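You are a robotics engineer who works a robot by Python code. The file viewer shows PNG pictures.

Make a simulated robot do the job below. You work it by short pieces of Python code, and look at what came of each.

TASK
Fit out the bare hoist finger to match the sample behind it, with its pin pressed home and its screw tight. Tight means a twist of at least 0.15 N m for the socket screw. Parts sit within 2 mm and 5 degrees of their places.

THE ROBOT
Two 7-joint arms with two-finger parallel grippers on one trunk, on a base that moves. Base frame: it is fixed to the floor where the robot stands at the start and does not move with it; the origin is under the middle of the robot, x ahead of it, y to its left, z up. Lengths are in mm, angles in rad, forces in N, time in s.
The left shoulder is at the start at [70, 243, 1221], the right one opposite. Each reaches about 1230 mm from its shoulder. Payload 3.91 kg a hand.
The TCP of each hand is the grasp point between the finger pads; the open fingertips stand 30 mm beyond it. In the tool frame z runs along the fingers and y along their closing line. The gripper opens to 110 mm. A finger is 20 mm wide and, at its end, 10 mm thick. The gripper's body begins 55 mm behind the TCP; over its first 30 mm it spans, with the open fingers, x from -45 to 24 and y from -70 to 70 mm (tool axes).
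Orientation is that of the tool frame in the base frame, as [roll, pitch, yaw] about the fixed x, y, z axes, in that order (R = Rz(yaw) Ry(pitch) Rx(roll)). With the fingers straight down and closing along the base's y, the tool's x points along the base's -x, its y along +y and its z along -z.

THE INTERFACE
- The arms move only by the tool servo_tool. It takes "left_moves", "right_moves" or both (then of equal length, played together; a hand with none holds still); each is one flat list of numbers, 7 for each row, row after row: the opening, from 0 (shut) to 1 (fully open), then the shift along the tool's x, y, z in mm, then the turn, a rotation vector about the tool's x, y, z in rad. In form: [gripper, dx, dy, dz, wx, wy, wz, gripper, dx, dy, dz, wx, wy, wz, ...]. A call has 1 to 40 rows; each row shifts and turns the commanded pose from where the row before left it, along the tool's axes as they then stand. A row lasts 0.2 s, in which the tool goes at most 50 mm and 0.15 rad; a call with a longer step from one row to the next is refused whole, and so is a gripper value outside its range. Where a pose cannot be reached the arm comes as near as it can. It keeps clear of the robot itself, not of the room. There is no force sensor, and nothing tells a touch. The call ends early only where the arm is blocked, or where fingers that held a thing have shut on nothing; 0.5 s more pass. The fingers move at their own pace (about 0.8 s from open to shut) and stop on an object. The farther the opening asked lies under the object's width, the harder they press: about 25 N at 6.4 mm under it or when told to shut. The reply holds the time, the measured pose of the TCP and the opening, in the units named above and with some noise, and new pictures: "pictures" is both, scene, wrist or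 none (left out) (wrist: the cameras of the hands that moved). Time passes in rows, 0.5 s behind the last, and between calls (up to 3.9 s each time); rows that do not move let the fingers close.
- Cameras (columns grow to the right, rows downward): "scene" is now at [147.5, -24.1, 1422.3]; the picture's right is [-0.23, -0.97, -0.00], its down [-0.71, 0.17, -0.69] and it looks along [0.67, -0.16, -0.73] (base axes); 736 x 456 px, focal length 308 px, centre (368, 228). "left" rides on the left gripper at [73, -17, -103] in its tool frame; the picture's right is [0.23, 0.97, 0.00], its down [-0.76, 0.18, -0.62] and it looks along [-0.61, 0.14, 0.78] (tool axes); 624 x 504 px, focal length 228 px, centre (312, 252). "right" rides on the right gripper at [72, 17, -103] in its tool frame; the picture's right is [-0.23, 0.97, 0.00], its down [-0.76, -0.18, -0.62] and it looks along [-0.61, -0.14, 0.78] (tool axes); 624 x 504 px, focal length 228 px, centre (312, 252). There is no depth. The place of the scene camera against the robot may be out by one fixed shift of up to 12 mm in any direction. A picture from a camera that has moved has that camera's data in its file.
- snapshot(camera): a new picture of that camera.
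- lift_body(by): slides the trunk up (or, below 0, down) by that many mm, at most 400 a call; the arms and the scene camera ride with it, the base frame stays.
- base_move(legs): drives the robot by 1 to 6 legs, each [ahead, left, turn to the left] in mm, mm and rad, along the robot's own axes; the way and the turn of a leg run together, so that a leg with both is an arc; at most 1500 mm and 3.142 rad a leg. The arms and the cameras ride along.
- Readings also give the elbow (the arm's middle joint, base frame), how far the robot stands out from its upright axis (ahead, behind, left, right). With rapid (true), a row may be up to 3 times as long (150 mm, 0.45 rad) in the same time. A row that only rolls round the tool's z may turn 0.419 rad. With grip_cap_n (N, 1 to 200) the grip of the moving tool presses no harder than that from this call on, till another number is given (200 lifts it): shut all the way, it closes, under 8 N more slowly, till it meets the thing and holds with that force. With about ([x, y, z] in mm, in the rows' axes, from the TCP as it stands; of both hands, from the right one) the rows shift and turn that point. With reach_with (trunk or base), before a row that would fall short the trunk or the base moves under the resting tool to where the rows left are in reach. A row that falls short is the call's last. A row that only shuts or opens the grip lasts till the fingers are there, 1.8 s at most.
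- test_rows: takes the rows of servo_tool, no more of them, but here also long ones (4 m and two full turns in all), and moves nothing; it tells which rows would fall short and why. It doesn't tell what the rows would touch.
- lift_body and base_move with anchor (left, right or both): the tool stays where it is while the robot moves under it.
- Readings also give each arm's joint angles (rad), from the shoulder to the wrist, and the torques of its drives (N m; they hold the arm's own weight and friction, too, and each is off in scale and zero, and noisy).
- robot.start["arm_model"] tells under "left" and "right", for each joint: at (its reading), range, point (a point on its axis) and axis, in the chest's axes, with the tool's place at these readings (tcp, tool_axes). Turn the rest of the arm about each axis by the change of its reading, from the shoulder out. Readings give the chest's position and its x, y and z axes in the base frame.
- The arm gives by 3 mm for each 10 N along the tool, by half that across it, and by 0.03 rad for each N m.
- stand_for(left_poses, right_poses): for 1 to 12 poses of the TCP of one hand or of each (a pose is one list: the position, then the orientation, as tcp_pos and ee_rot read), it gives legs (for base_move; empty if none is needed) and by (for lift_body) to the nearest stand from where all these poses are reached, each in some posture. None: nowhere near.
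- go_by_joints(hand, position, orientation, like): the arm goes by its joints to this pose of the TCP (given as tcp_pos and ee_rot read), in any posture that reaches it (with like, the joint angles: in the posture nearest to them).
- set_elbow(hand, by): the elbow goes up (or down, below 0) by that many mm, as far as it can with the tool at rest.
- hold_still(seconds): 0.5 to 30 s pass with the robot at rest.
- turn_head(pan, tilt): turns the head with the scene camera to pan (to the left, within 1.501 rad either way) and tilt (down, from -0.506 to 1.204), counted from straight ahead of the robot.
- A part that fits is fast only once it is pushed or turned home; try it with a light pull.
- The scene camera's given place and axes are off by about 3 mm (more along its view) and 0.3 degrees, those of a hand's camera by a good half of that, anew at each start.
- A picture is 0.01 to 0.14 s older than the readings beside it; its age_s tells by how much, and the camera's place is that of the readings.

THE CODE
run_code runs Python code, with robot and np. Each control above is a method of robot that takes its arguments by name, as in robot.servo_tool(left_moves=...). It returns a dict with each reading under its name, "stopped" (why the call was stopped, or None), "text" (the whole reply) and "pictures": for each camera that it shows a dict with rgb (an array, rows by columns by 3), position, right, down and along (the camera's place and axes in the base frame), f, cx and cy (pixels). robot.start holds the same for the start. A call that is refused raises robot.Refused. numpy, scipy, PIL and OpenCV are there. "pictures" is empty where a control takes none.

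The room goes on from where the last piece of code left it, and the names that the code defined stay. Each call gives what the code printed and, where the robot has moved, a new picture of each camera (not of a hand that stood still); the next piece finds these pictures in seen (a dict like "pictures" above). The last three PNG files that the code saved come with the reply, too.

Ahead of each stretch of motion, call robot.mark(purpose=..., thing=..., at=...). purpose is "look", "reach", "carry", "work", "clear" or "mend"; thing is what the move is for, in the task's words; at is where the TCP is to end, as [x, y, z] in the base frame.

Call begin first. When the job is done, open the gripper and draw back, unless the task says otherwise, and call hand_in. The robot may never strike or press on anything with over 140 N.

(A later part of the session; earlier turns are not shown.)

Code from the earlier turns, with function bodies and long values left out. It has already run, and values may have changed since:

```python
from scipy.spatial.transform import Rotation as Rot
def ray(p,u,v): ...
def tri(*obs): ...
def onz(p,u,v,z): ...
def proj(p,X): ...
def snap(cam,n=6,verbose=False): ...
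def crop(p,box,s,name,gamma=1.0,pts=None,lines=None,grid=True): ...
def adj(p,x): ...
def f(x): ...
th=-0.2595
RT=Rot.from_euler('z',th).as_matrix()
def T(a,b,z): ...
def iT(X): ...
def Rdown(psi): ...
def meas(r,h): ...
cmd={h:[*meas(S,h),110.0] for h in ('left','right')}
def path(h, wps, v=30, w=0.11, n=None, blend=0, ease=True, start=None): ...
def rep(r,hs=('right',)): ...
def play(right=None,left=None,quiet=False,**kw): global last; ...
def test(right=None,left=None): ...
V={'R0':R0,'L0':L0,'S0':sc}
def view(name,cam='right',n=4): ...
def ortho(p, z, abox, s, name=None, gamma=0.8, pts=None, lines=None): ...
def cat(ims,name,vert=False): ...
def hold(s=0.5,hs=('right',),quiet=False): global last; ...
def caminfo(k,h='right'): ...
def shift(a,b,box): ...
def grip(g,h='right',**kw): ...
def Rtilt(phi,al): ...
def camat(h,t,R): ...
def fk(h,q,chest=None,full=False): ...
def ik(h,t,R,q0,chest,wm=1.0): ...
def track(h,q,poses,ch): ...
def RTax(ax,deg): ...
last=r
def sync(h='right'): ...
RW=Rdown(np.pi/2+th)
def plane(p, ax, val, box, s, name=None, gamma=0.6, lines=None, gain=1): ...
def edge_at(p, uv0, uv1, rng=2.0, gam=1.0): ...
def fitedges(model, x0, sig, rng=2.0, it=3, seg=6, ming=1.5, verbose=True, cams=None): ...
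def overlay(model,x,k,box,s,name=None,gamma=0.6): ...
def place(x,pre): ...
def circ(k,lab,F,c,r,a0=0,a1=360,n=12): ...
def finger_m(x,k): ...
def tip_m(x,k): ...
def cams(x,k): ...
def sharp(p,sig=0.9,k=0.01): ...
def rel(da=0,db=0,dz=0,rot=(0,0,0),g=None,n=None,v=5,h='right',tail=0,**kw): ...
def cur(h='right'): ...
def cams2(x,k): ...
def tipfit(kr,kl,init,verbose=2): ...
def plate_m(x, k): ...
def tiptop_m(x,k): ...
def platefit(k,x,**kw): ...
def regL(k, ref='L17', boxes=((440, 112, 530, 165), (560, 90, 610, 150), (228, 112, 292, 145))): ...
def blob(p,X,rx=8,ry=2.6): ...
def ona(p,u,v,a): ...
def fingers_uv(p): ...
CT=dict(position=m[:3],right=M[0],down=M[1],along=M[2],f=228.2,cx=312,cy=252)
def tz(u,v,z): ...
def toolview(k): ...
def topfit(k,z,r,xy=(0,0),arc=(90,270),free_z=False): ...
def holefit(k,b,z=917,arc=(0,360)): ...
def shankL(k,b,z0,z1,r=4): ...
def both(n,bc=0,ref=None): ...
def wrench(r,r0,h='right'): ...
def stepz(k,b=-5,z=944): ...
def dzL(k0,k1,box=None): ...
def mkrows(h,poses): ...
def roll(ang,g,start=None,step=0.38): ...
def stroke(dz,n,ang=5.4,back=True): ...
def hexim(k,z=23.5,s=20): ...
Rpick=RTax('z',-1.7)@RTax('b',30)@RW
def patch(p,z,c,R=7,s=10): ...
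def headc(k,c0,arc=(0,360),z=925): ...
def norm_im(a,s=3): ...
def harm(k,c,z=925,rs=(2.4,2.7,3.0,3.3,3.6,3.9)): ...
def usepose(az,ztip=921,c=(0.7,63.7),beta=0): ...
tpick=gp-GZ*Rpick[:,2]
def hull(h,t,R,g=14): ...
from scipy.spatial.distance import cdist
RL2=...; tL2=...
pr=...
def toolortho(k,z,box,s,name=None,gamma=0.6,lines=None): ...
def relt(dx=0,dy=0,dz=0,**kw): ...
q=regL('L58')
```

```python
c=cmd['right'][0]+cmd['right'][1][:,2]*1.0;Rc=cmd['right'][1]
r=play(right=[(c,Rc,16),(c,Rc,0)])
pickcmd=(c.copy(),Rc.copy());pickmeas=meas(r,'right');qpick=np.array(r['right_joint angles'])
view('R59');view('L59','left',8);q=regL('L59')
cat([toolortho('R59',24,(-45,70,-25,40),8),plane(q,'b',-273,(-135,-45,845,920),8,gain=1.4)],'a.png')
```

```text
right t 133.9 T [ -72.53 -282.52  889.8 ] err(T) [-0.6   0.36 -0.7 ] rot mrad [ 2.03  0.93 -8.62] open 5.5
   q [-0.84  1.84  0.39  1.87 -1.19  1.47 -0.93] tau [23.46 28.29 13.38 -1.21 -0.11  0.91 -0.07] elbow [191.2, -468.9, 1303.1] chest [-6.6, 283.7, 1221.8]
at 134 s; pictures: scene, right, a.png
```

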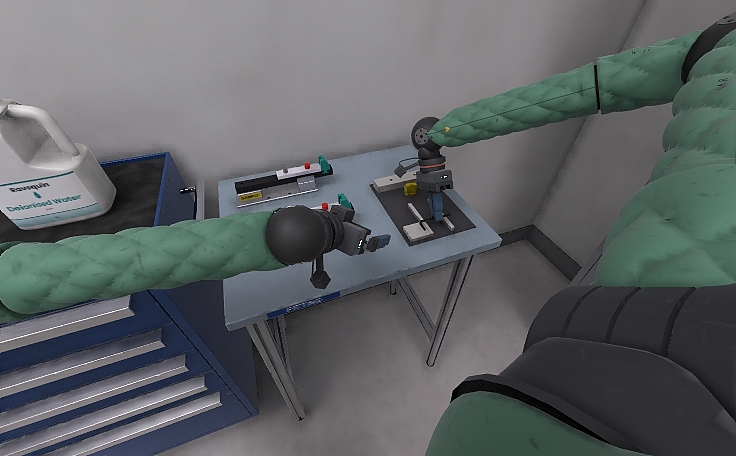

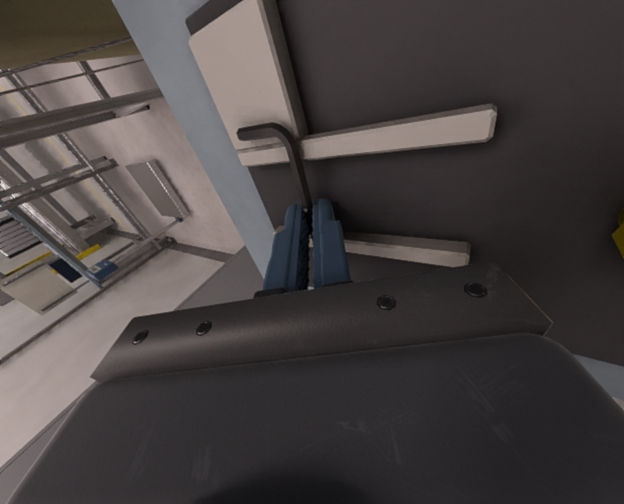

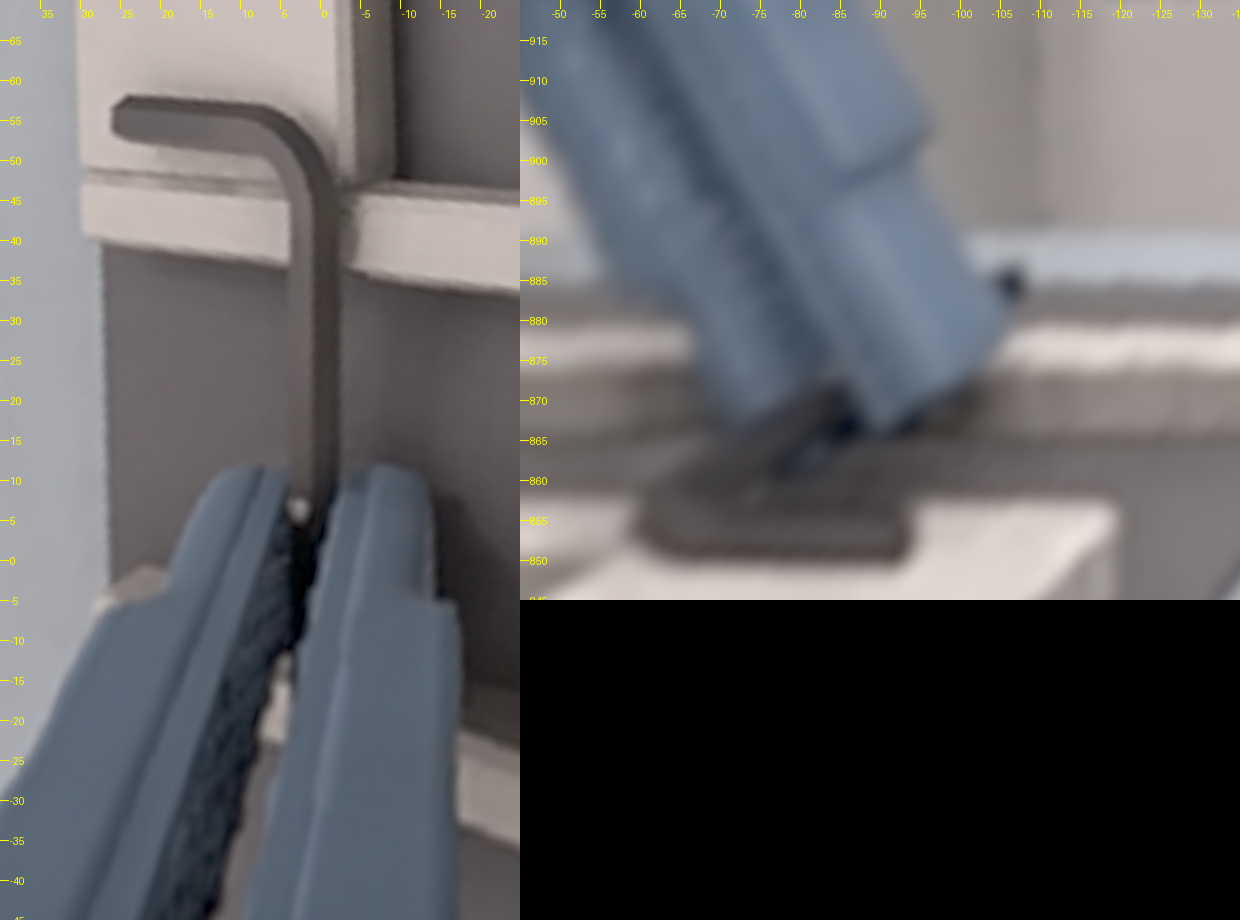

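```python
LEV=55;GZ=24
robot.mark(purpose='carry',thing='hex key',at=usepose(17)[0].tolist())
pl=path('left',[(T(-110,95,1015),Rtilt(th+np.radians(-53),np.radians(50)),55),(tL2,RL2,14)],blend=2,n=13)
pr=path('right',[(c+[0,0,40],None,None),(c+RT@[0,15,130],None,None)],n=13,blend=1)
test(right=pr,left=pl);r=play(right=pr,left=pl)
view('R60');view('L60','left',10)
cat([toolortho('R59',24,(-15,70,-20,35),10),toolortho('R60',24,(-15,70,-20,35),10)],'a.png')
tH,RH=usepose(17,975)
qH,e,m=ik('right',tH,RH,np.array([-.85,2.25,.3,2.35,0.05,-.95,-2.55]),None);print(qH,e,m)
qn=np.array(last['right_joint angles'])
for s_ in np.linspace(0,1,9):
    t,R=fk('right',qn+s_*(qH-qn));H=iT(hull('right',t,R));print(np.round(iT(t)),'tip',np.round(iT(t+R@[55,-30,41])),'low',round(H[:,2].min()),'left',round(cdist(hull('left',*cmd['left']),hull('right',t,R)).min()))
```

```text
every row is in reach
right t 137.1 T [ -72.85 -267.29 1019.1 ] err(T) [-0.92  0.59 -1.4 ] rot mrad [ 2.03  0.93 -8.62] open 5.2
   q [-0.6   1.78  0.42  1.94 -1.13  1.72 -0.84] tau [20.14 35.93 14.56 -1.95  0.05  0.75 -0.1 ] elbow [147.2, -479.3, 1306.4] chest [-8.4, 285.9, 1220.5]
left t 137.1 T [  22.8   194.72 1006.4 ] err(T) [-2.2  -0.28  1.4 ] rot mrad [-3.53 -1.34  2.35] open 13.1
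   q [ 1.63  0.48 -1.79  1.88 -1.87  0.61 -2.73] tau [33.7  -1.2  21.92 -0.1  -0.22 -0.54  0.31] elbow [548.5, 752.4, 1245.9] chest [-8.4, 285.9, 1220.5]
[-0.79  2.22  0.35  2.37  0.15 -0.93 -2.64] 0.011213436250400692 0.14618130208538682
[ -83. -267. 1026.] tip [-127. -210. 1005.] low 992 left 325
[ -75. -181. 1018.] tip [-123. -124. 1011.] low 983 left 260
[ -66. -101. 1023.] tip [-117.  -46. 1023.] low 991 left 218
[ -54.  -34. 1034.] tip [-105.   21. 1036.] low 1002 left 168
[ -38.   15. 1044.] tip [ -85.   73. 1045.] low 1013 left 116
[ -20.   43. 1050.] tip [ -59.  107. 1044.] low 1009 left 93
[  -4.   50. 1046.] tip [ -31.  118. 1031.] low 1000 left 97
[   3.   36. 1035.] tip [  -8.  104. 1005.] low 991 left 105
[  -3.    5. 1021.] tip [  0.  64. 975.] low 988 left 88
at 137 s; pictures: scene, right, left, a.png
```

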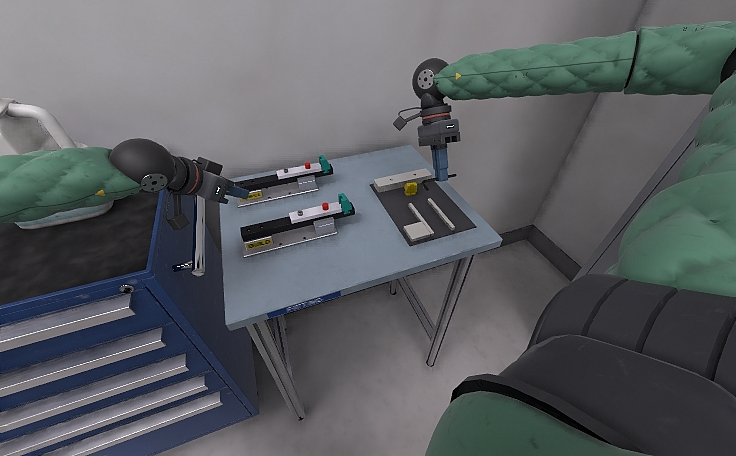

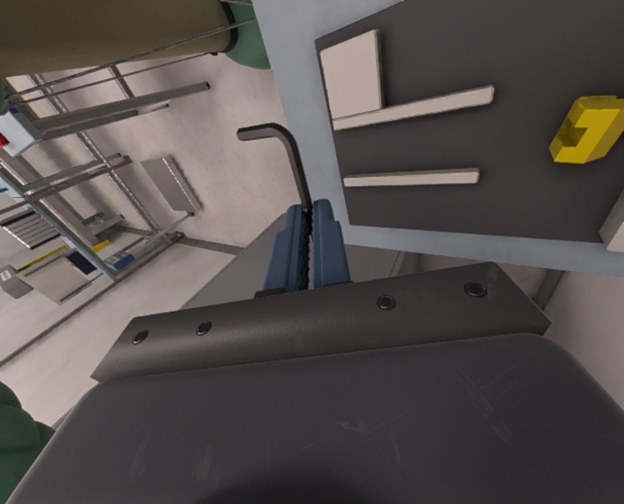

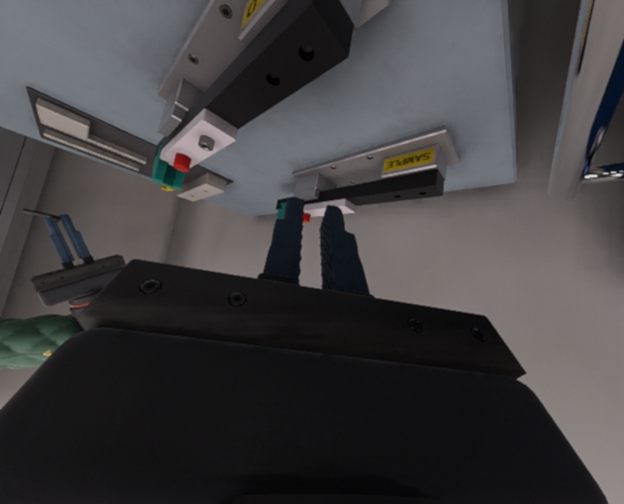

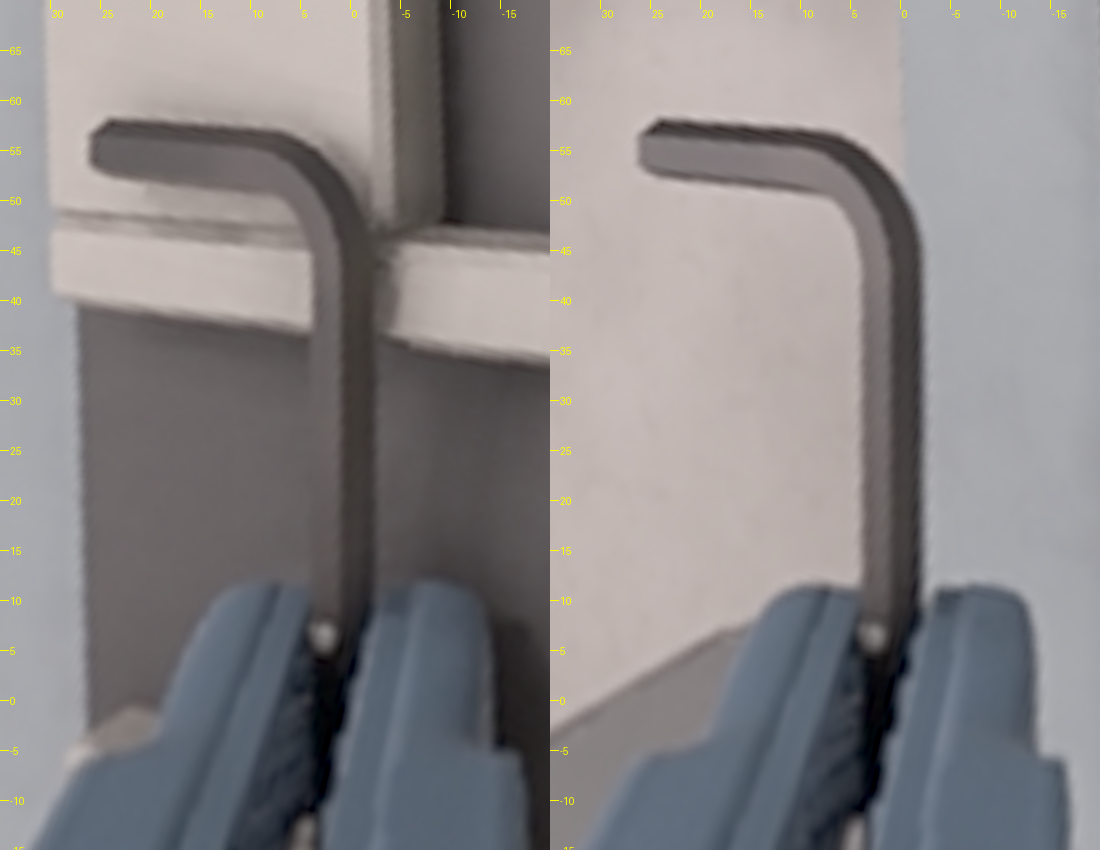

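```python
LEV=53.3
def usepose(az,ztip=921,c=(0.7,63.7)):
    R=RTax('z',az)@RTax('b',-60)@RW
    return T(*c,ztip+35)-LEV*R[:,0]-GZ*R[:,2],R
tH,RH=usepose(17,960);qH,e,m=ik('right',tH,RH,qH,None)
r=robot.go_by_joints(hand='right',position=tH.tolist(),orientation=Rot.from_matrix(RH).as_euler('xyz').tolist(),like=qH.tolist());last=r
cmd['right']=[tH,RH,0];rep(r);hold(0.5)
view('R61',n=8);view('L61','left',10)
test(right=[(*usepose(17),0)]+[(*usepose(17-d),0) for d in (10,20,30,40)])
crop(V['R61'],(190,90,320,200),9,'a.png',0.7)
plane(V['L61'],'b',63.7,(-40,45,905,1010),9,'b.png',gain=1.3)
```

```text
Traceback (most recent call last):
  File "code78", line 7, in <module>
    r=robot.go_by_joints(hand='right',position=tH.tolist(),orientation=Rot.from_matrix(RH).as_euler('xyz').tolist(),like=qH.tolist());last=r
Refused: it found no way there; nothing moved
at 137 s; pictures: scene
```

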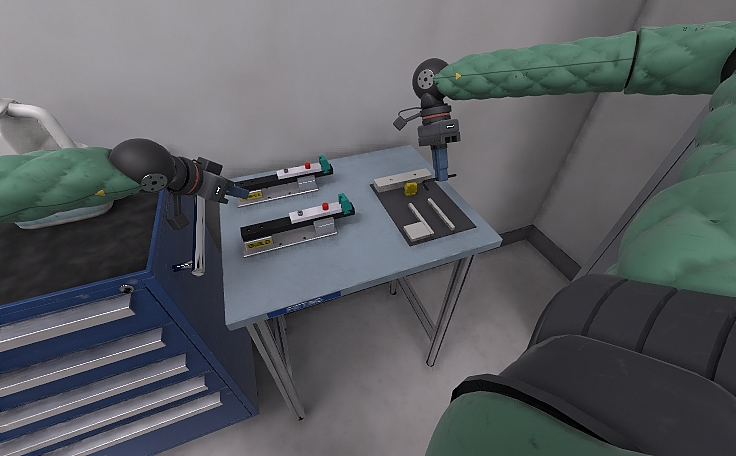

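```python
def jointpath(q0,q1,t1,R1,n,g=0):
    t0,R0_,_=cmd['right'];a0,A0=fk('right',q0);a1,A1=fk('right',q1)
    e0,e1=t0-a0,t1-a1;w0,w1=Rot.from_matrix(R0_@A0.T).as_rotvec(),Rot.from_matrix(R1@A1.T).as_rotvec()
    wt=np.ones(n);wt[0]=wt[-1]=.33;wt[1]=wt[-2]=.7;out=[]
    for s_ in np.cumsum(wt)/wt.sum():
        t,R=fk('right',q0+s_*(q1-q0));out.append((t+e0+s_*(e1-e0),Rot.from_rotvec(w0+s_*(w1-w0)).as_matrix()@R,g))
    return out
print(qH)
qn=np.array(last['right_joint angles'])
pj=jointpath(qn,qH,tH,RH,26);print(np.abs(mkrows('right',pj)).max(0))
tail=[(*usepose(17),0)]+[(*usepose(17-d),0) for d in (10,20,30,40)]
test(right=pj);test(right=pj+tail)
# which wrist branch does the controller end in?  a roll of -1.2 rad is only possible in the unflipped one
test(right=pj+[(tH,RH@Rot.from_rotvec([0,0,-1.5]).as_matrix(),0)])
```

```text
[-0.82  2.23  0.35  2.36  0.11 -0.94 -2.61]
[ 0.   27.92 10.8   9.81  0.08  0.09  0.09]
every row is in reach
every row is in reach
right hand would fall short: row 27 (row 27: joint 2, 7 at its end (1 is at the shoulder); short by 2.0 mm and 0.646 rad; another posture of the arm reaches the last pose; with reach_with the robot looks for a place from which the rows are in reach)
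at 137 s; pictures: scene
```

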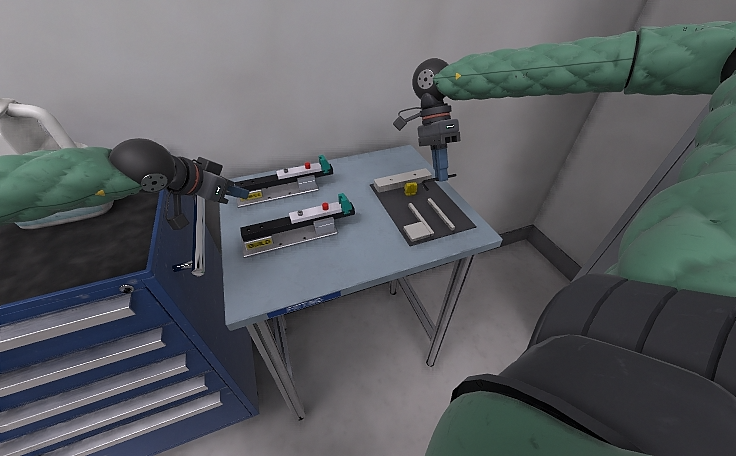

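```python
r=play(right=pj);hold(0.5,quiet=True)
view('R61',n=8);view('L61','left',10)
crop(V['R61'],(190,90,320,200),9,'a.png',0.7)
plane(V['L61'],'b',63.7,(-40,45,905,1010),9,'b.png',gain=1.3)
```

```text
right t 142.7 T [  -2.67    5.76 1007.2 ] err(T) [ 0.93 -0.89  0.2 ] rot mrad [ 1.74  1.16 -8.  ] open 5.2
   q [-0.7   2.55  0.1   2.38 -0.04 -0.94 -2.16] tau [30.05 17.24  6.7  -1.78 -0.6  -0.52 -0.03] elbow [365.5, -252.6, 1543.6] chest [-7.3, 288.4, 1218.7]
at 143 s; pictures: scene, right, a.png, b.png
```

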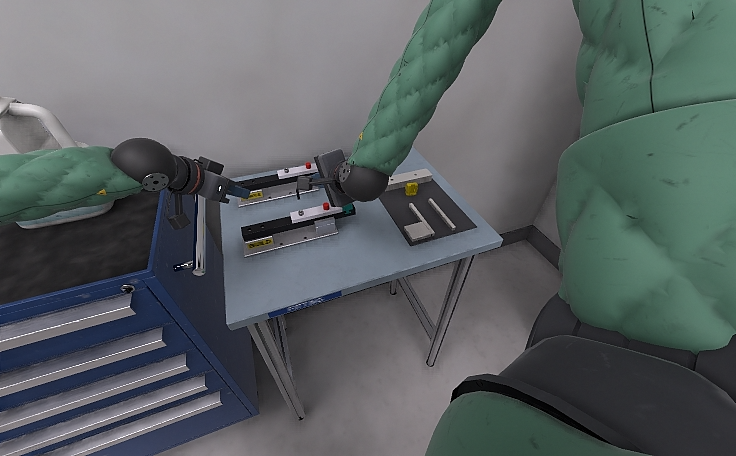

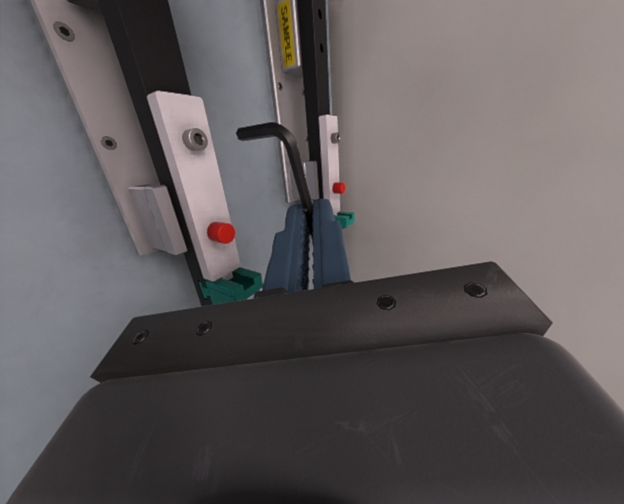

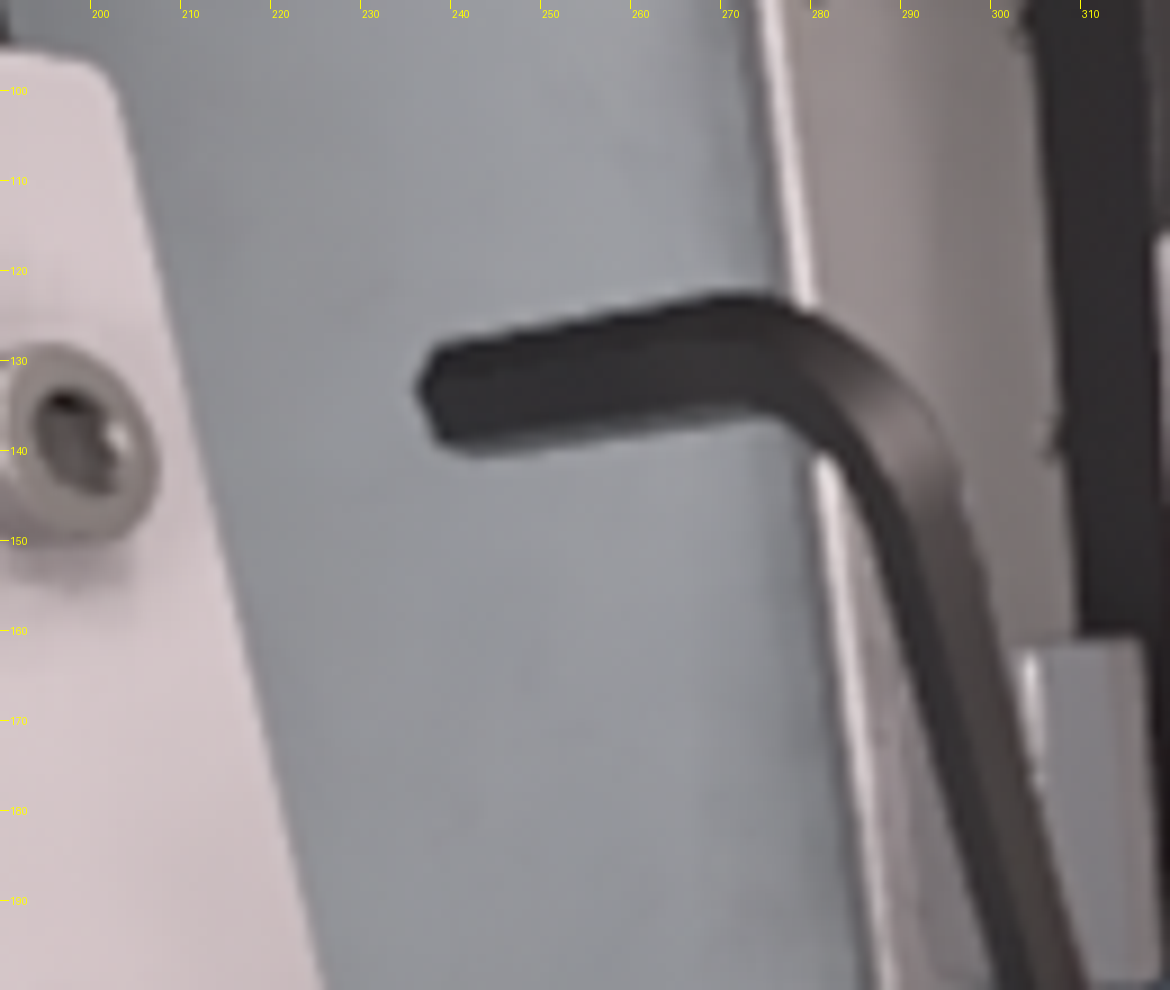

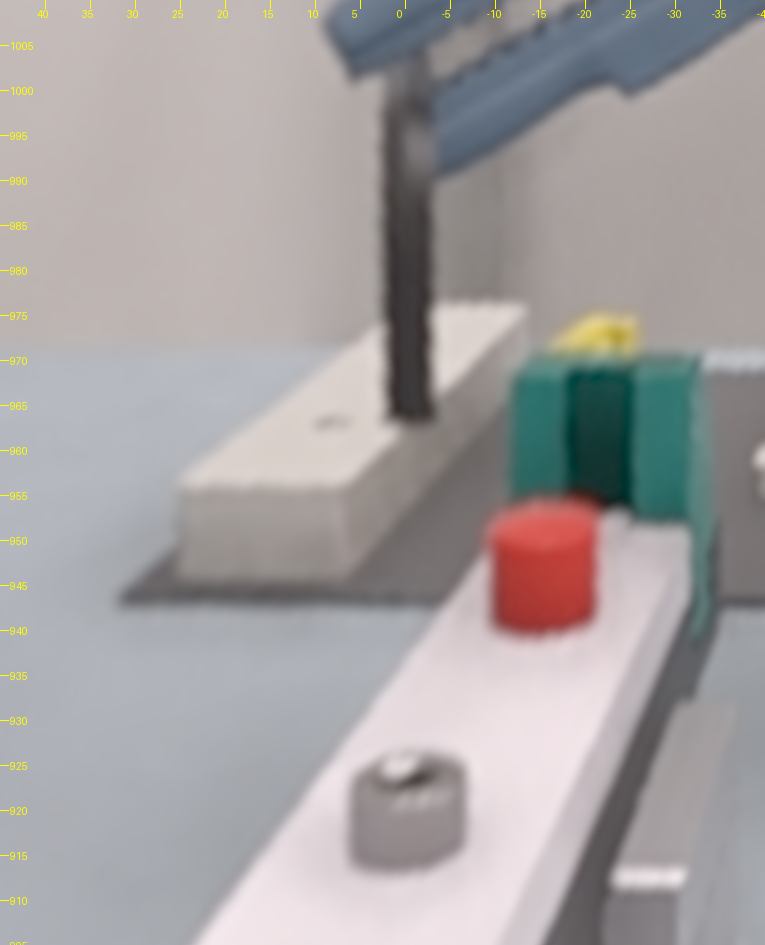

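```python
def sil(cam,P0,P1,r):
    # silhouette lines of a round bar (table coords)
    o=iT(cam['position']);ax=(P1-P0)/np.linalg.norm(P1-P0);n=np.cross(ax,P0-o);n/=np.linalg.norm(n)
    return [(P0+s*r*n,P1+s*r*n) for s in (1,-1)]
def key_m(x,k,lo=4):
    P=np.array([x['ka'],x['kb'],x['kz']]);d=np.array([x['kta']/1000,x['ktb']/1000,1]);rr=x['krR'] if k[0]=='R' else x['krL']
    return [(k,'k%d'%i,A,B) for i,(A,B) in enumerate(sil(V[k],P+lo*d,P+(22 if k[0]=='R' else 24)*d,rr))]
def scr_m(x,k,full=True):
    F=place(x,'s');o=iT(V[k]['position'])-F(0,0,0);az=np.degrees(np.arctan2(o[1],o[0]))
    E=[(k,'sv%d'%i,A,B) for i,(A,B) in enumerate(sil(V[k],F(0,0,-7),F(0,0,-1.5),x['sr']))]
    E+=circ(k,'sb',F,(0,0,-8),x['sr'],az-75,az+75,n=5)
    if full: E+=circ(k,'st',F,(0,0,-.25),x['sr']-.2,az+110,az+250,n=5)
    return E
def keyfit(n,init,full=True,lo=4,verbose=1):
    kr,kl='R%d'%n,'L%d'%n
    mod=lambda x:key_m(x,kr,lo)+key_m(x,kl,lo)+scr_m(x,kr,full)+scr_m(x,kl,full)
    x=dict(ka=.7,kb=63.7,kz=963,kta=0,ktb=0,krR=3.4,krL=2.9,sa=.7,sb=63.7,sz=925,sr=6.5,La=0,Lb=0,Lz=0);x.update(init)
    x=fitedges(mod,x,dict(ka=3,kb=3,kta=50,ktb=50,krR=.3,krL=.3,sa=3,sb=3,sr=.2,La=2,Lz=2),cams=cams,rng=3,it=4,verbose=verbose)
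    print('key - screw: a %.2f b %.2f  tilt mrad a %.0f b %.0f'%(x['ka']-x['sa'],x['kb']-x['sb'],x['kta'],x['ktb']))
    return mod,x
s0=iT(onz(V['R61'],198.7,139,925));print(s0)
mod,xk=keyfit(61,dict(sa=s0[0],sb=s0[1],La=s0[0]+.3,Lz=1.2,ka=s0[0],kb=63),verbose=2)
Lc=cams(xk,'L61')
cat([overlay(mod,xk,'R61',(175,110,285,165),7),crop(Lc,(180,125,230,200),7,None,0.7,lines=[[T(*A),T(*B)] for kk,l,A,B in mod(xk) if kk=='L61'])],'a.png')
for z in (960,962,964,965): print(z,proj(V['R61'],T(xk['ka']-2.0,xk['kb']-.6,z)))
ortho(V['R61'],925,(s0[0]-10,s0[0]+10,53,73),25,'b.png',gamma=0.7)
```

```text
[ -2.05  64.13 925.  ]
ka=-1.66(0.26) kb=62.83(0.12) kta=9.56(13.78) ktb=3.46(8.02) krR=3.27(0.04) krL=2.69(0.07) sa=-1.82(0.07) sb=63.96(0.07) sr=6.43(0.05) La=-1.41(0.16) Lz=0.80(0.12) | rms 0.16 n 40
   R61.k0:0.00/4 R61.k1:-0.00/4 L61.k0:0.02/4 L61.k1:-0.01/4 R61.sv0:-0.18/1 R61.sv1:0.19/1 R61.sb:0.01/5 R61.st:0.02/5 L61.sv0:0.17/1 L61.sv1:-0.08/1 L61.sb:-0.09/5 L61.st:-0.19/5
key - screw: a 0.16 b -1.14  tilt mrad a 10 b 3
960 [233.55 136.67]
962 [235.93 136.3 ]
964 [238.36 135.92]
965 [239.58 135.73]
at 143 s; pictures: a.png, b.png
```

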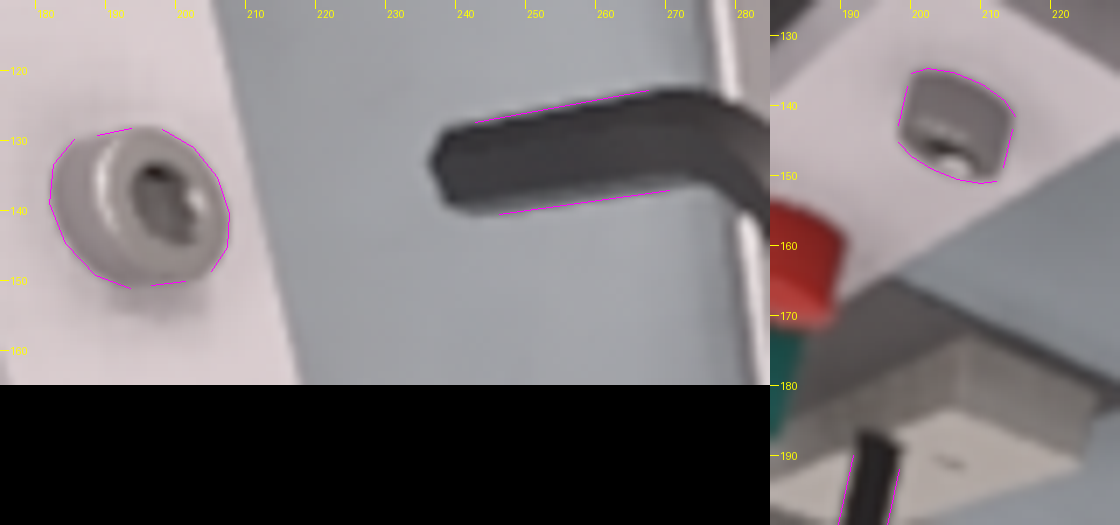

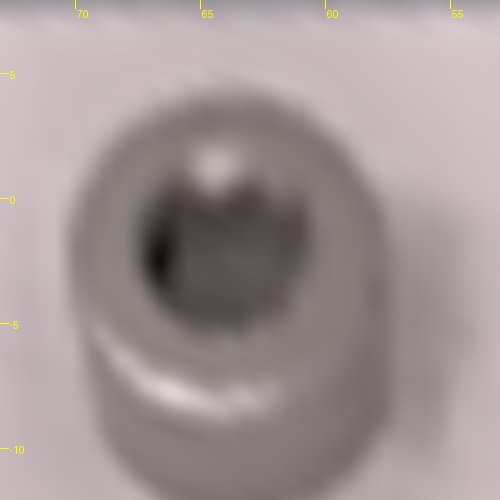

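```python
r=rel(-0.15,1.1,-35.5,n=7)
view('R62',n=8);view('L62','left',10)
s0=iT(onz(V['R62'],239,134,925));print(s0)
def keyview(n,x=None):
    Lc=V['L%d'%n] if x is None else cams(x,'L%d'%n)
    cat([crop(V['R%d'%n],(215,105,300,165),9,None,0.7),plane(Lc,'b',63.7,(-22,18,908,968),11,None,gain=1.3)],'a.png')
mod,xk2=keyfit(62,dict(xk,kz=927.5,kb=63.9,kta=0,ktb=0),full=False,lo=6);keyview(62,xk2)
```

```text
right t 145.0 T [ -1.64   6.55 971.7 ] err(T) [ 2.11 -1.2   0.2 ] rot mrad [ 2.7   1.45 -7.  ] open 5.2
   q [-0.83  2.36  0.25  2.36 -0.01 -0.99 -2.4 ] tau [29.4  17.82  7.73  0.45 -0.79 -0.43  0.01] elbow [364.0, -327.9, 1458.7] chest [-6.4, 286.3, 1219.9]
[  1.55  63.99 925.  ]
ka=-0.08(0.36) kb=63.43(0.14) kta=10.80(19.82) ktb=-1.15(9.41) krR=3.32(0.04) krL=2.73(0.09) sa=-0.49(0.14) sb=62.85(0.07) sr=6.47(0.08) La=-0.36(0.20) Lz=1.15(0.14) | rms 0.09 n 28
key - screw: a 0.41 b 0.58  tilt mrad a 11 b -1
at 145 s; pictures: scene, right, a.png
```

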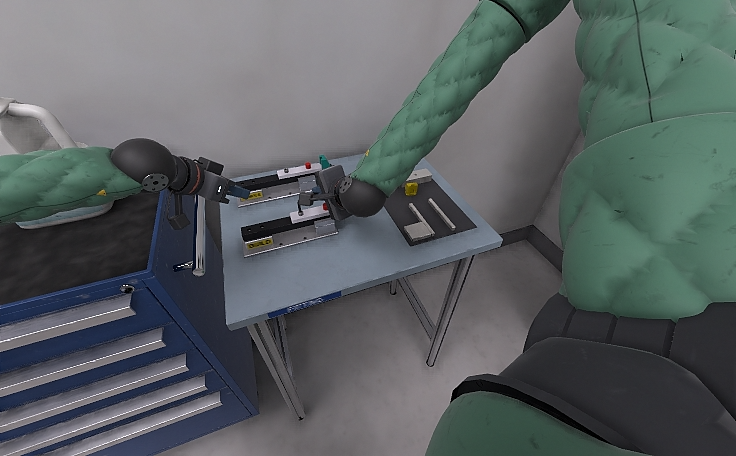

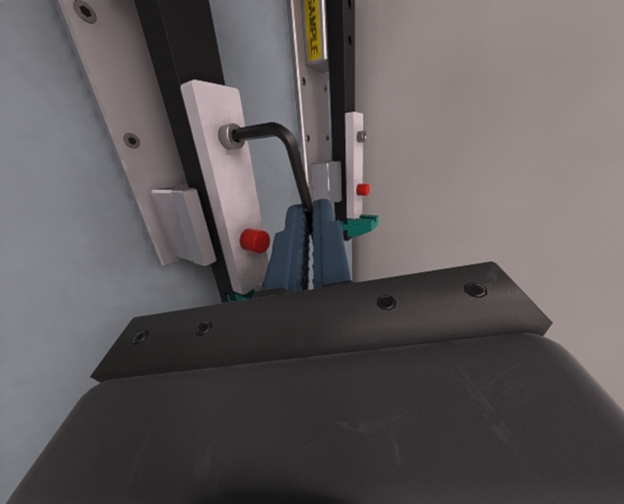

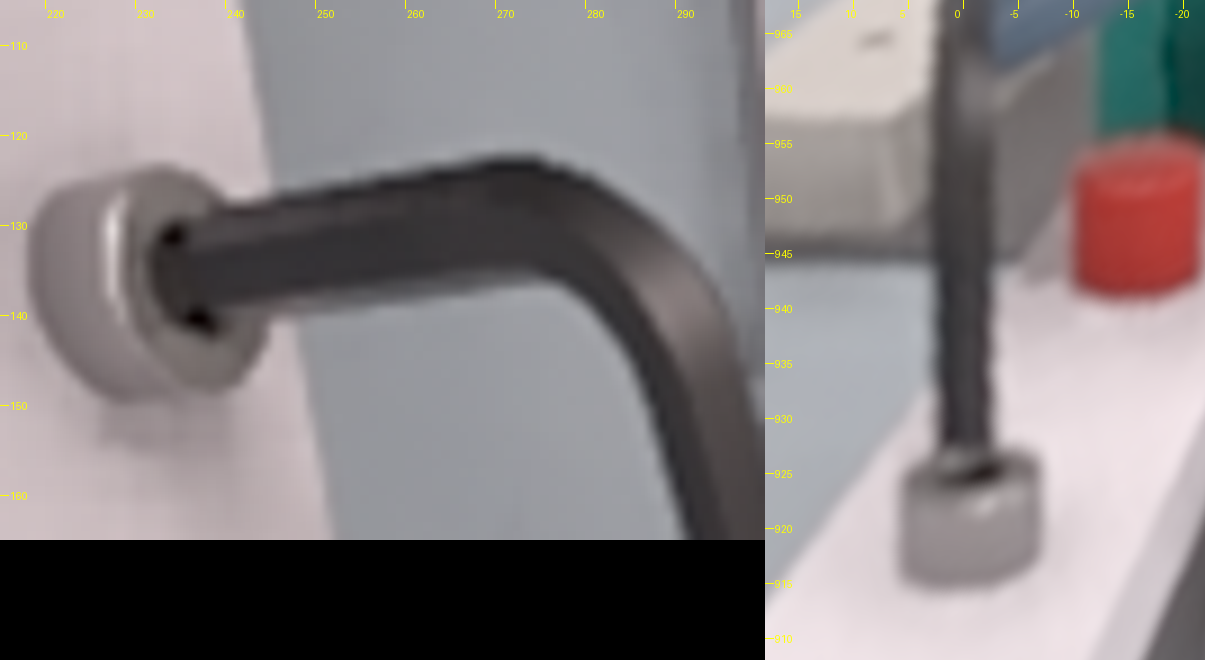

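```python
robot.mark(purpose='work',thing='socket screw',at=usepose(0,918)[0].tolist())
c=cmd['right'][0];Rc=cmd['right'][1]
r=play(right=[(c+RT@np.array([-.35,-.5,-d]),Rc,0) for d in (.5,1.5,2.5,3.5,4.3,5)])
def kstate(n,ref='R62'):
    view('R%d'%n,n=8);view('L%d'%n,'left',8)
    mod,x=keyfit(n,dict(xk2,kz=925,kta=0,ktb=0,ka=xk2['sa'],kb=xk2['sb']),full=False,lo=8,verbose=0);keyview(n,x)
    def rel_z(k,x): return (iT(V[k]['position'])-[x['sa'],x['sb'],925])
    print('bend in hand',shift(ref,'R%d'%n,(262,116,298,150)),'head in picture',shift(ref,'R%d'%n,(214,120,232,152)),'force',wrench(last,V[ref]['rd']))
    return x
x_=kstate(63)
```

```text
right t 146.4 T [ -1.9    8.34 967.7 ] err(T) [2.19 1.09 1.2 ] rot mrad [11.51 -0.07 -6.02] open 5.3
   q [-0.84  2.36  0.25  2.36 -0.02 -0.99 -2.39] tau [25.36 17.09  6.43 -0.18 -0.49  0.26 -0.19] elbow [361.5, -332.1, 1451.3] chest [-6.9, 286.7, 1219.9]
key - screw: a 0.87 b 0.65  tilt mrad a 6 b -7
bend in hand [ 0.18 -0.16] head in picture [ 3.48 -0.26] force [ 2.87  2.18 -6.62]
at 146 s; pictures: scene, right, a.png
```

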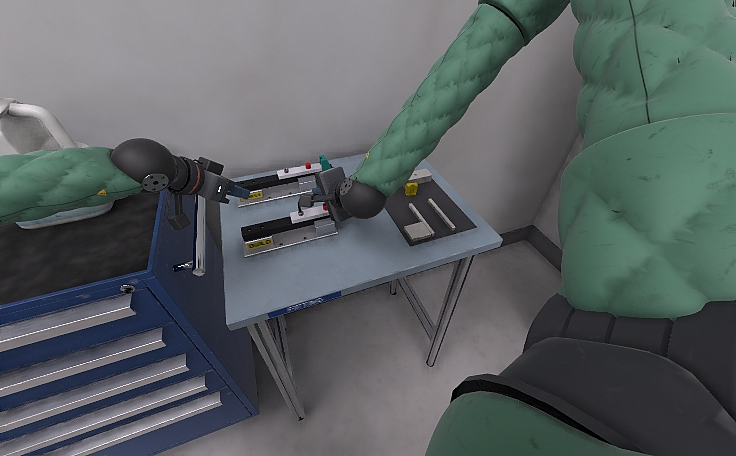

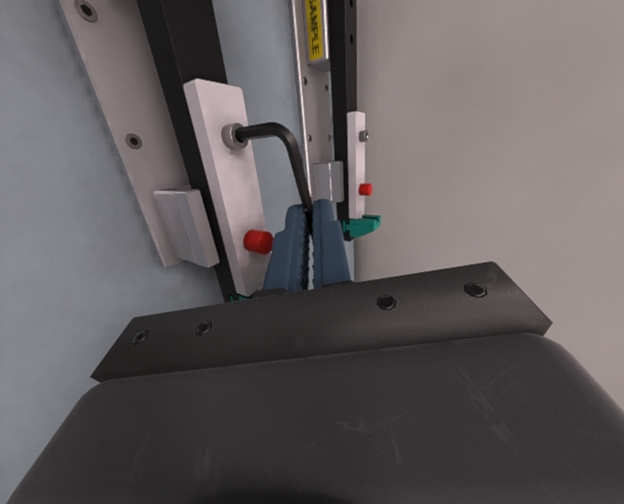

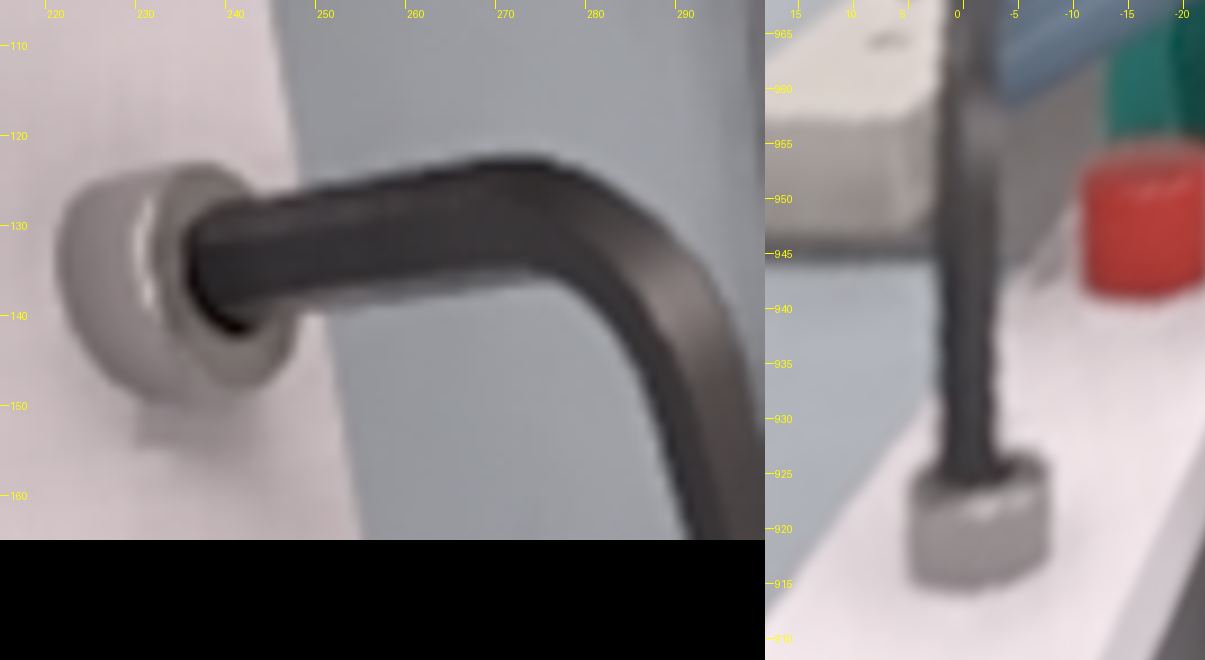

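```python
c=cmd['right'][0];Rc=cmd['right'][1]
r=play(right=[(c+RT@np.array(d),Rc,0) for d in ((-.4,-.3,.7),(-.9,-.65,.8),(-.9,-.65,.5))])
x_=kstate(64)
```

```text
right t 147.1 T [ -4.46   5.9  966.3 ] err(T) [ 0.53 -0.7  -0.7 ] rot mrad [ 7.49  2.88 -9.  ] open 5.3
   q [-0.84  2.36  0.24  2.36 -0.02 -1.   -2.39] tau [28.58 15.89  6.93  0.79 -0.48 -0.22 -0.07] elbow [363.7, -328.7, 1454.0] chest [-6.3, 287.4, 1220.4]
key - screw: a 0.06 b -0.11  tilt mrad a 6 b -10
bend in hand [ 0.27 -0.2 ] head in picture [ 5.15 -2.17] force [-0.67 -0.75 -1.76]
at 147 s; pictures: scene, a.png
```

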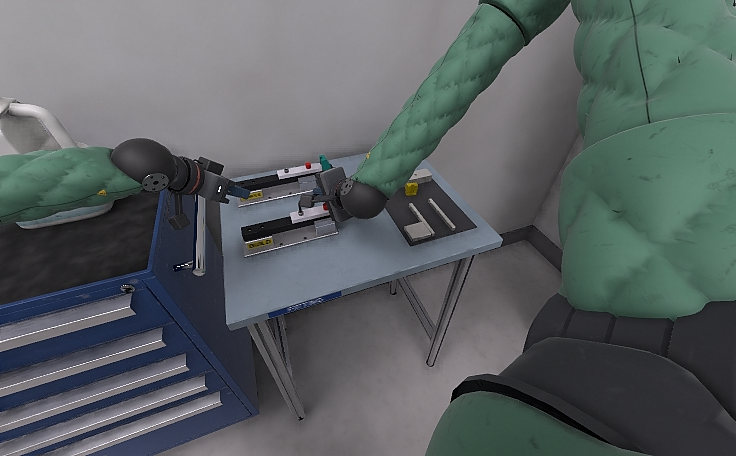

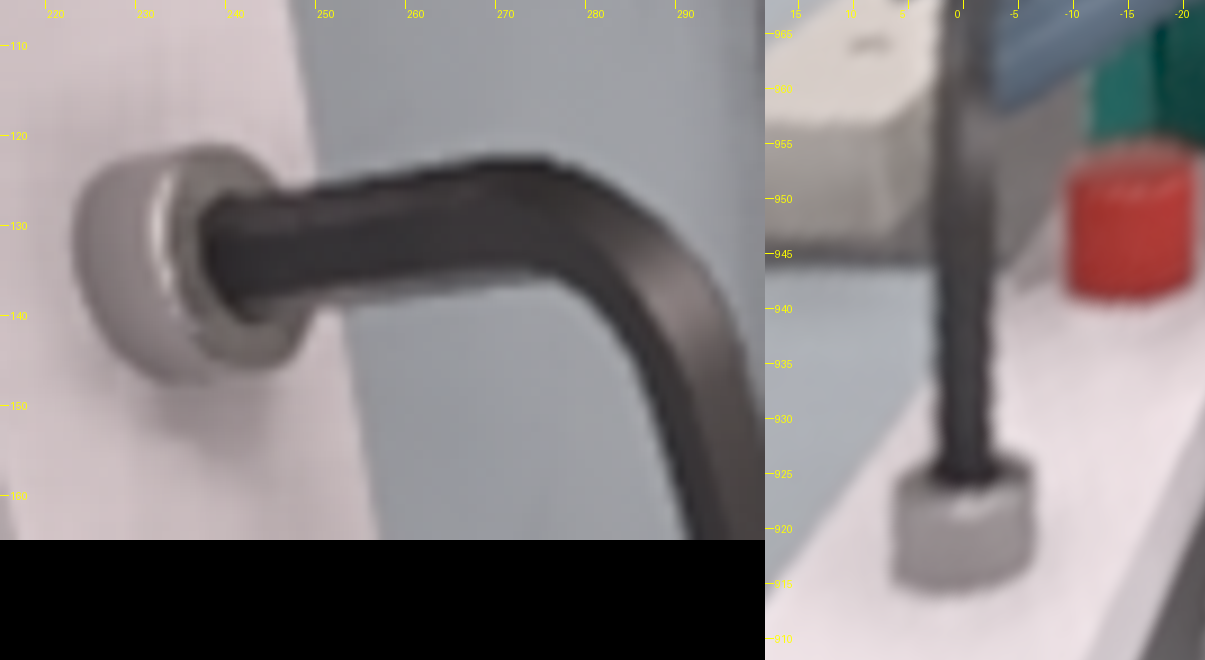

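```python
r=rel(0,0,-2.5,n=4)
x_=kstate(65,'R64')
```

```text
right t 148.0 T [ -5.82   5.96 965.4 ] err(T) [-0.83 -0.65  0.9 ] rot mrad [10.27  0.6  -7.01] open 5.3
   q [-0.85  2.36  0.25  2.36 -0.02 -1.   -2.38] tau [26.4  16.94  7.04  0.91 -0.42  0.16 -0.12] elbow [361.6, -326.6, 1449.4] chest [-6.7, 287.3, 1220.5]
key - screw: a 0.07 b -0.09  tilt mrad a 4 b -13
bend in hand [ 0.21 -0.22] head in picture [ 1.7  -0.38] force [ 0.93  1.76 -2.7 ]
at 148 s; pictures: scene, a.png
```

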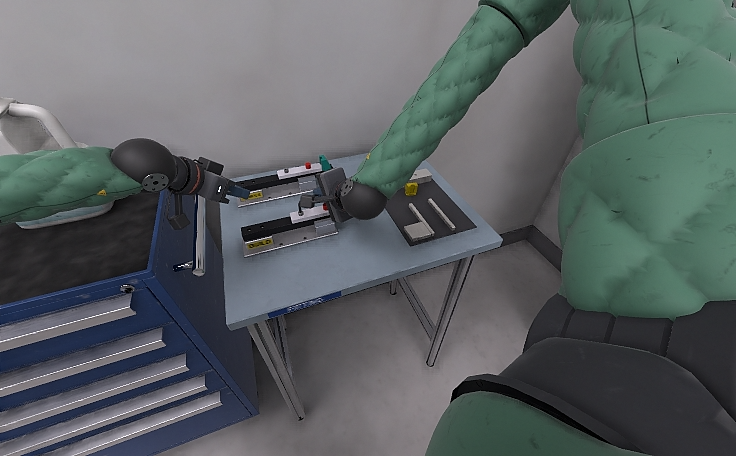

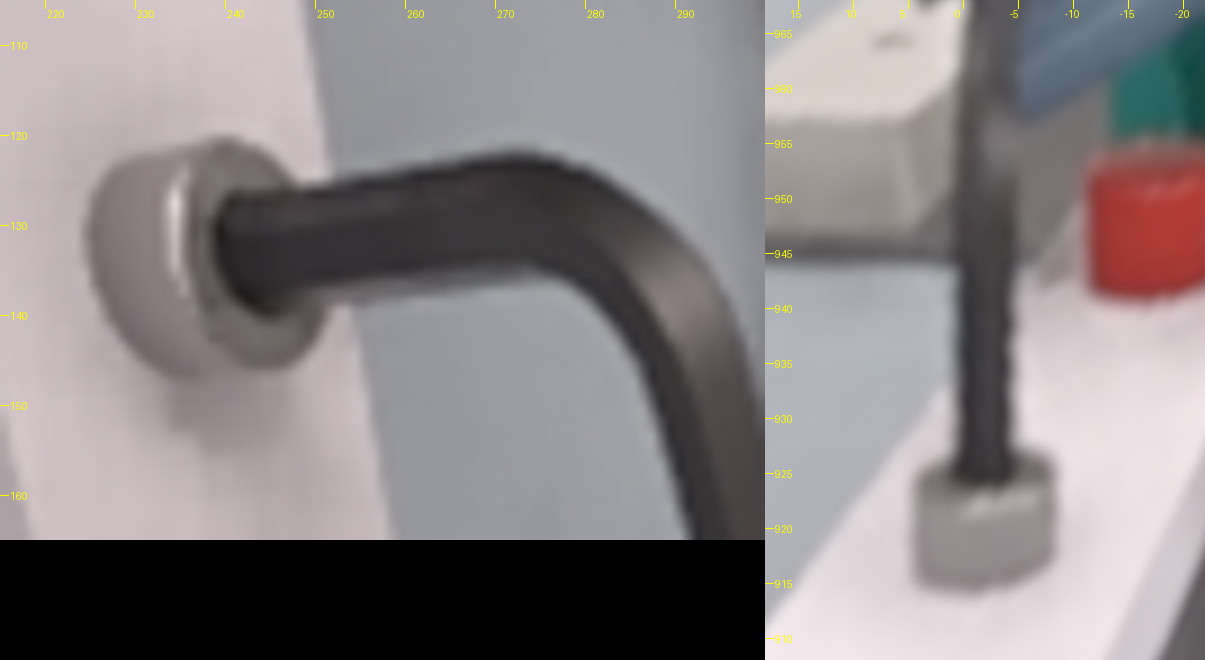

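```python
def tau(n=3):
    a=[np.array(last['right_joint torques'])]
    for i in range(n): a.append(np.array(hold(0.5,quiet=True)['right_joint torques']))
    return np.mean(a,0)
tau0=tau()
PIV=cmd['right'][0]+cmd['right'][1]@[LEV+.3,0,GZ];K0=list(cmd['right']);print(iT(PIV))
def kpose(deg):
    Rz=RTax('z',-deg);return (PIV+Rz@(K0[0]-PIV),Rz@K0[1],0)
def twist(t):
    tcp,R,P,J=fk('right',last['right_joint angles'],None,True);tip=tcp+R@[LEV,-29,41];A=J[3:].T
    M=np.c_[np.cross(A,(tip-P)/1000),A[:,2]];w=1/np.array([1.0,1.0,.6,.6,.1,.1,.08])
    Mw=M*w[:,None];s=np.linalg.lstsq(Mw,(t-tau0)*w,rcond=None)[0];sd=np.sqrt(np.diag(np.linalg.inv(Mw.T@Mw)))
    print('dtau',t-tau0,'force',RT.T@s[:3],'twist cw %.2f +- %.2f'%(-s[3],sd[3]))
def handyaw(k):
    x=fitedges(lambda x:(lambda F:[(k,'n',F(-15,-30,-10),F(-15,86,-10)),(k,'f',F(15,20,0),F(15,50,0)),(k,'f2',F(15,74,0),F(15,86,0)),(k,'f3',F(15,-30,0),F(15,-22,0))])(place(x,'p')),dict(pa=iT(onz(V[k],*proj(V['R65'],T(x_['sa'],x_['sb'],925)),925))[0],pb=0,pz=917,prz=0),dict(pa=3,prz=30),rng=3,it=4,verbose=0)
    Rc=np.array([V[k][j] for j in ('right','down','along')]).T@np.array([CT[j] for j in ('right','down','along')]);d=RT.T@Rc[:,0]
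    return np.degrees(np.arctan2(d[1],d[0])-x['prz']/1000)-90
def kshow(ns):
    cat([plane(V['L%d'%n],'b',63.7,(-35,12,910,990),8,None,gain=1.3) for n in ns],'b.png')
r=play(right=[kpose(d) for d in (1,2,3,4,5,6,7)])
kstate(66,'R65');twist(tau());print(handyaw('R65'),handyaw('R66'));kshow((65,66))
```

```text
[ -0.79  63.94 952.5 ]
right t 151.4 T [-10.52   7.29 963.9 ] err(T) [ 1.43 -0.25 -0.6 ] rot mrad [-2.54 -2.87 -3.83] open 5.3
   q [-0.9   2.34  0.33  2.38  0.1  -1.13 -2.43] tau [29.63 16.53  7.91  0.93 -0.82 -0.38 -0.01] elbow [371.1, -335.6, 1431.9] chest [-7.1, 286.9, 1219.2]
key - screw: a -0.02 b 0.08  tilt mrad a -10 b -18
bend in hand [-0.2  -0.09] head in picture [ 4.23 -0.84] force [-0.96 -1.01  4.71]
dtau [ 2.84 -0.34  1.66  0.71 -0.47 -0.61  0.14] force [-2.43 -2.24  6.53] twist cw -0.06 +- 0.12
Traceback (most recent call last):
  File "code86", line 22, in <module>
    kstate(66,'R65');twist(tau());print(handyaw('R65'),handyaw('R66'));kshow((65,66))
                                                       ~~~~~~~^^^^^^^
  File "code86", line 16, in handyaw
    x=fitedges(lambda x:(lambda F:[(k,'n',F(-15,-30,-10),F(-15,86,-10)),(k,'f',F(15,20,0),F(15,50,0)),(k,'f2',F(15,74,0),F(15,86,0)),(k,'f3',F(15,-30,0),F(15,-22,0))])(place(x,'p')),dict(pa=iT(onz(V[k],*proj(V['R65'],T(x_['sa'],x_['sb'],925)),925))[0],pb=0,pz=917,prz=0),dict(pa=3,prz=30),rng=3,it=4,verbose=0)
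  File "code23", line 38, in fitedges
    s=least_squares(res,[x[k] for k in ks],loss='soft_l1',x_scale=[sig[k] for k in ks]);x.update(zip(ks,s.x));rng=max(1.3,rng*0.7)
  File "code23", line 35, in res
    U=np.array([proj(cc[k],np.array([A,B],float)@RT.T+O) for k,l,A,B in E])[J]
      ~~~~~~~~~~~~~~~~~~~~~~~~~~~~~~~~~~~~~~~~~~~~~~~~~~~~~~~~~~~~~~~~~~~~~^^^
IndexError: arrays used as indices must be of integer (or boolean) type
at 153 s; pictures: scene, right, a.png
```

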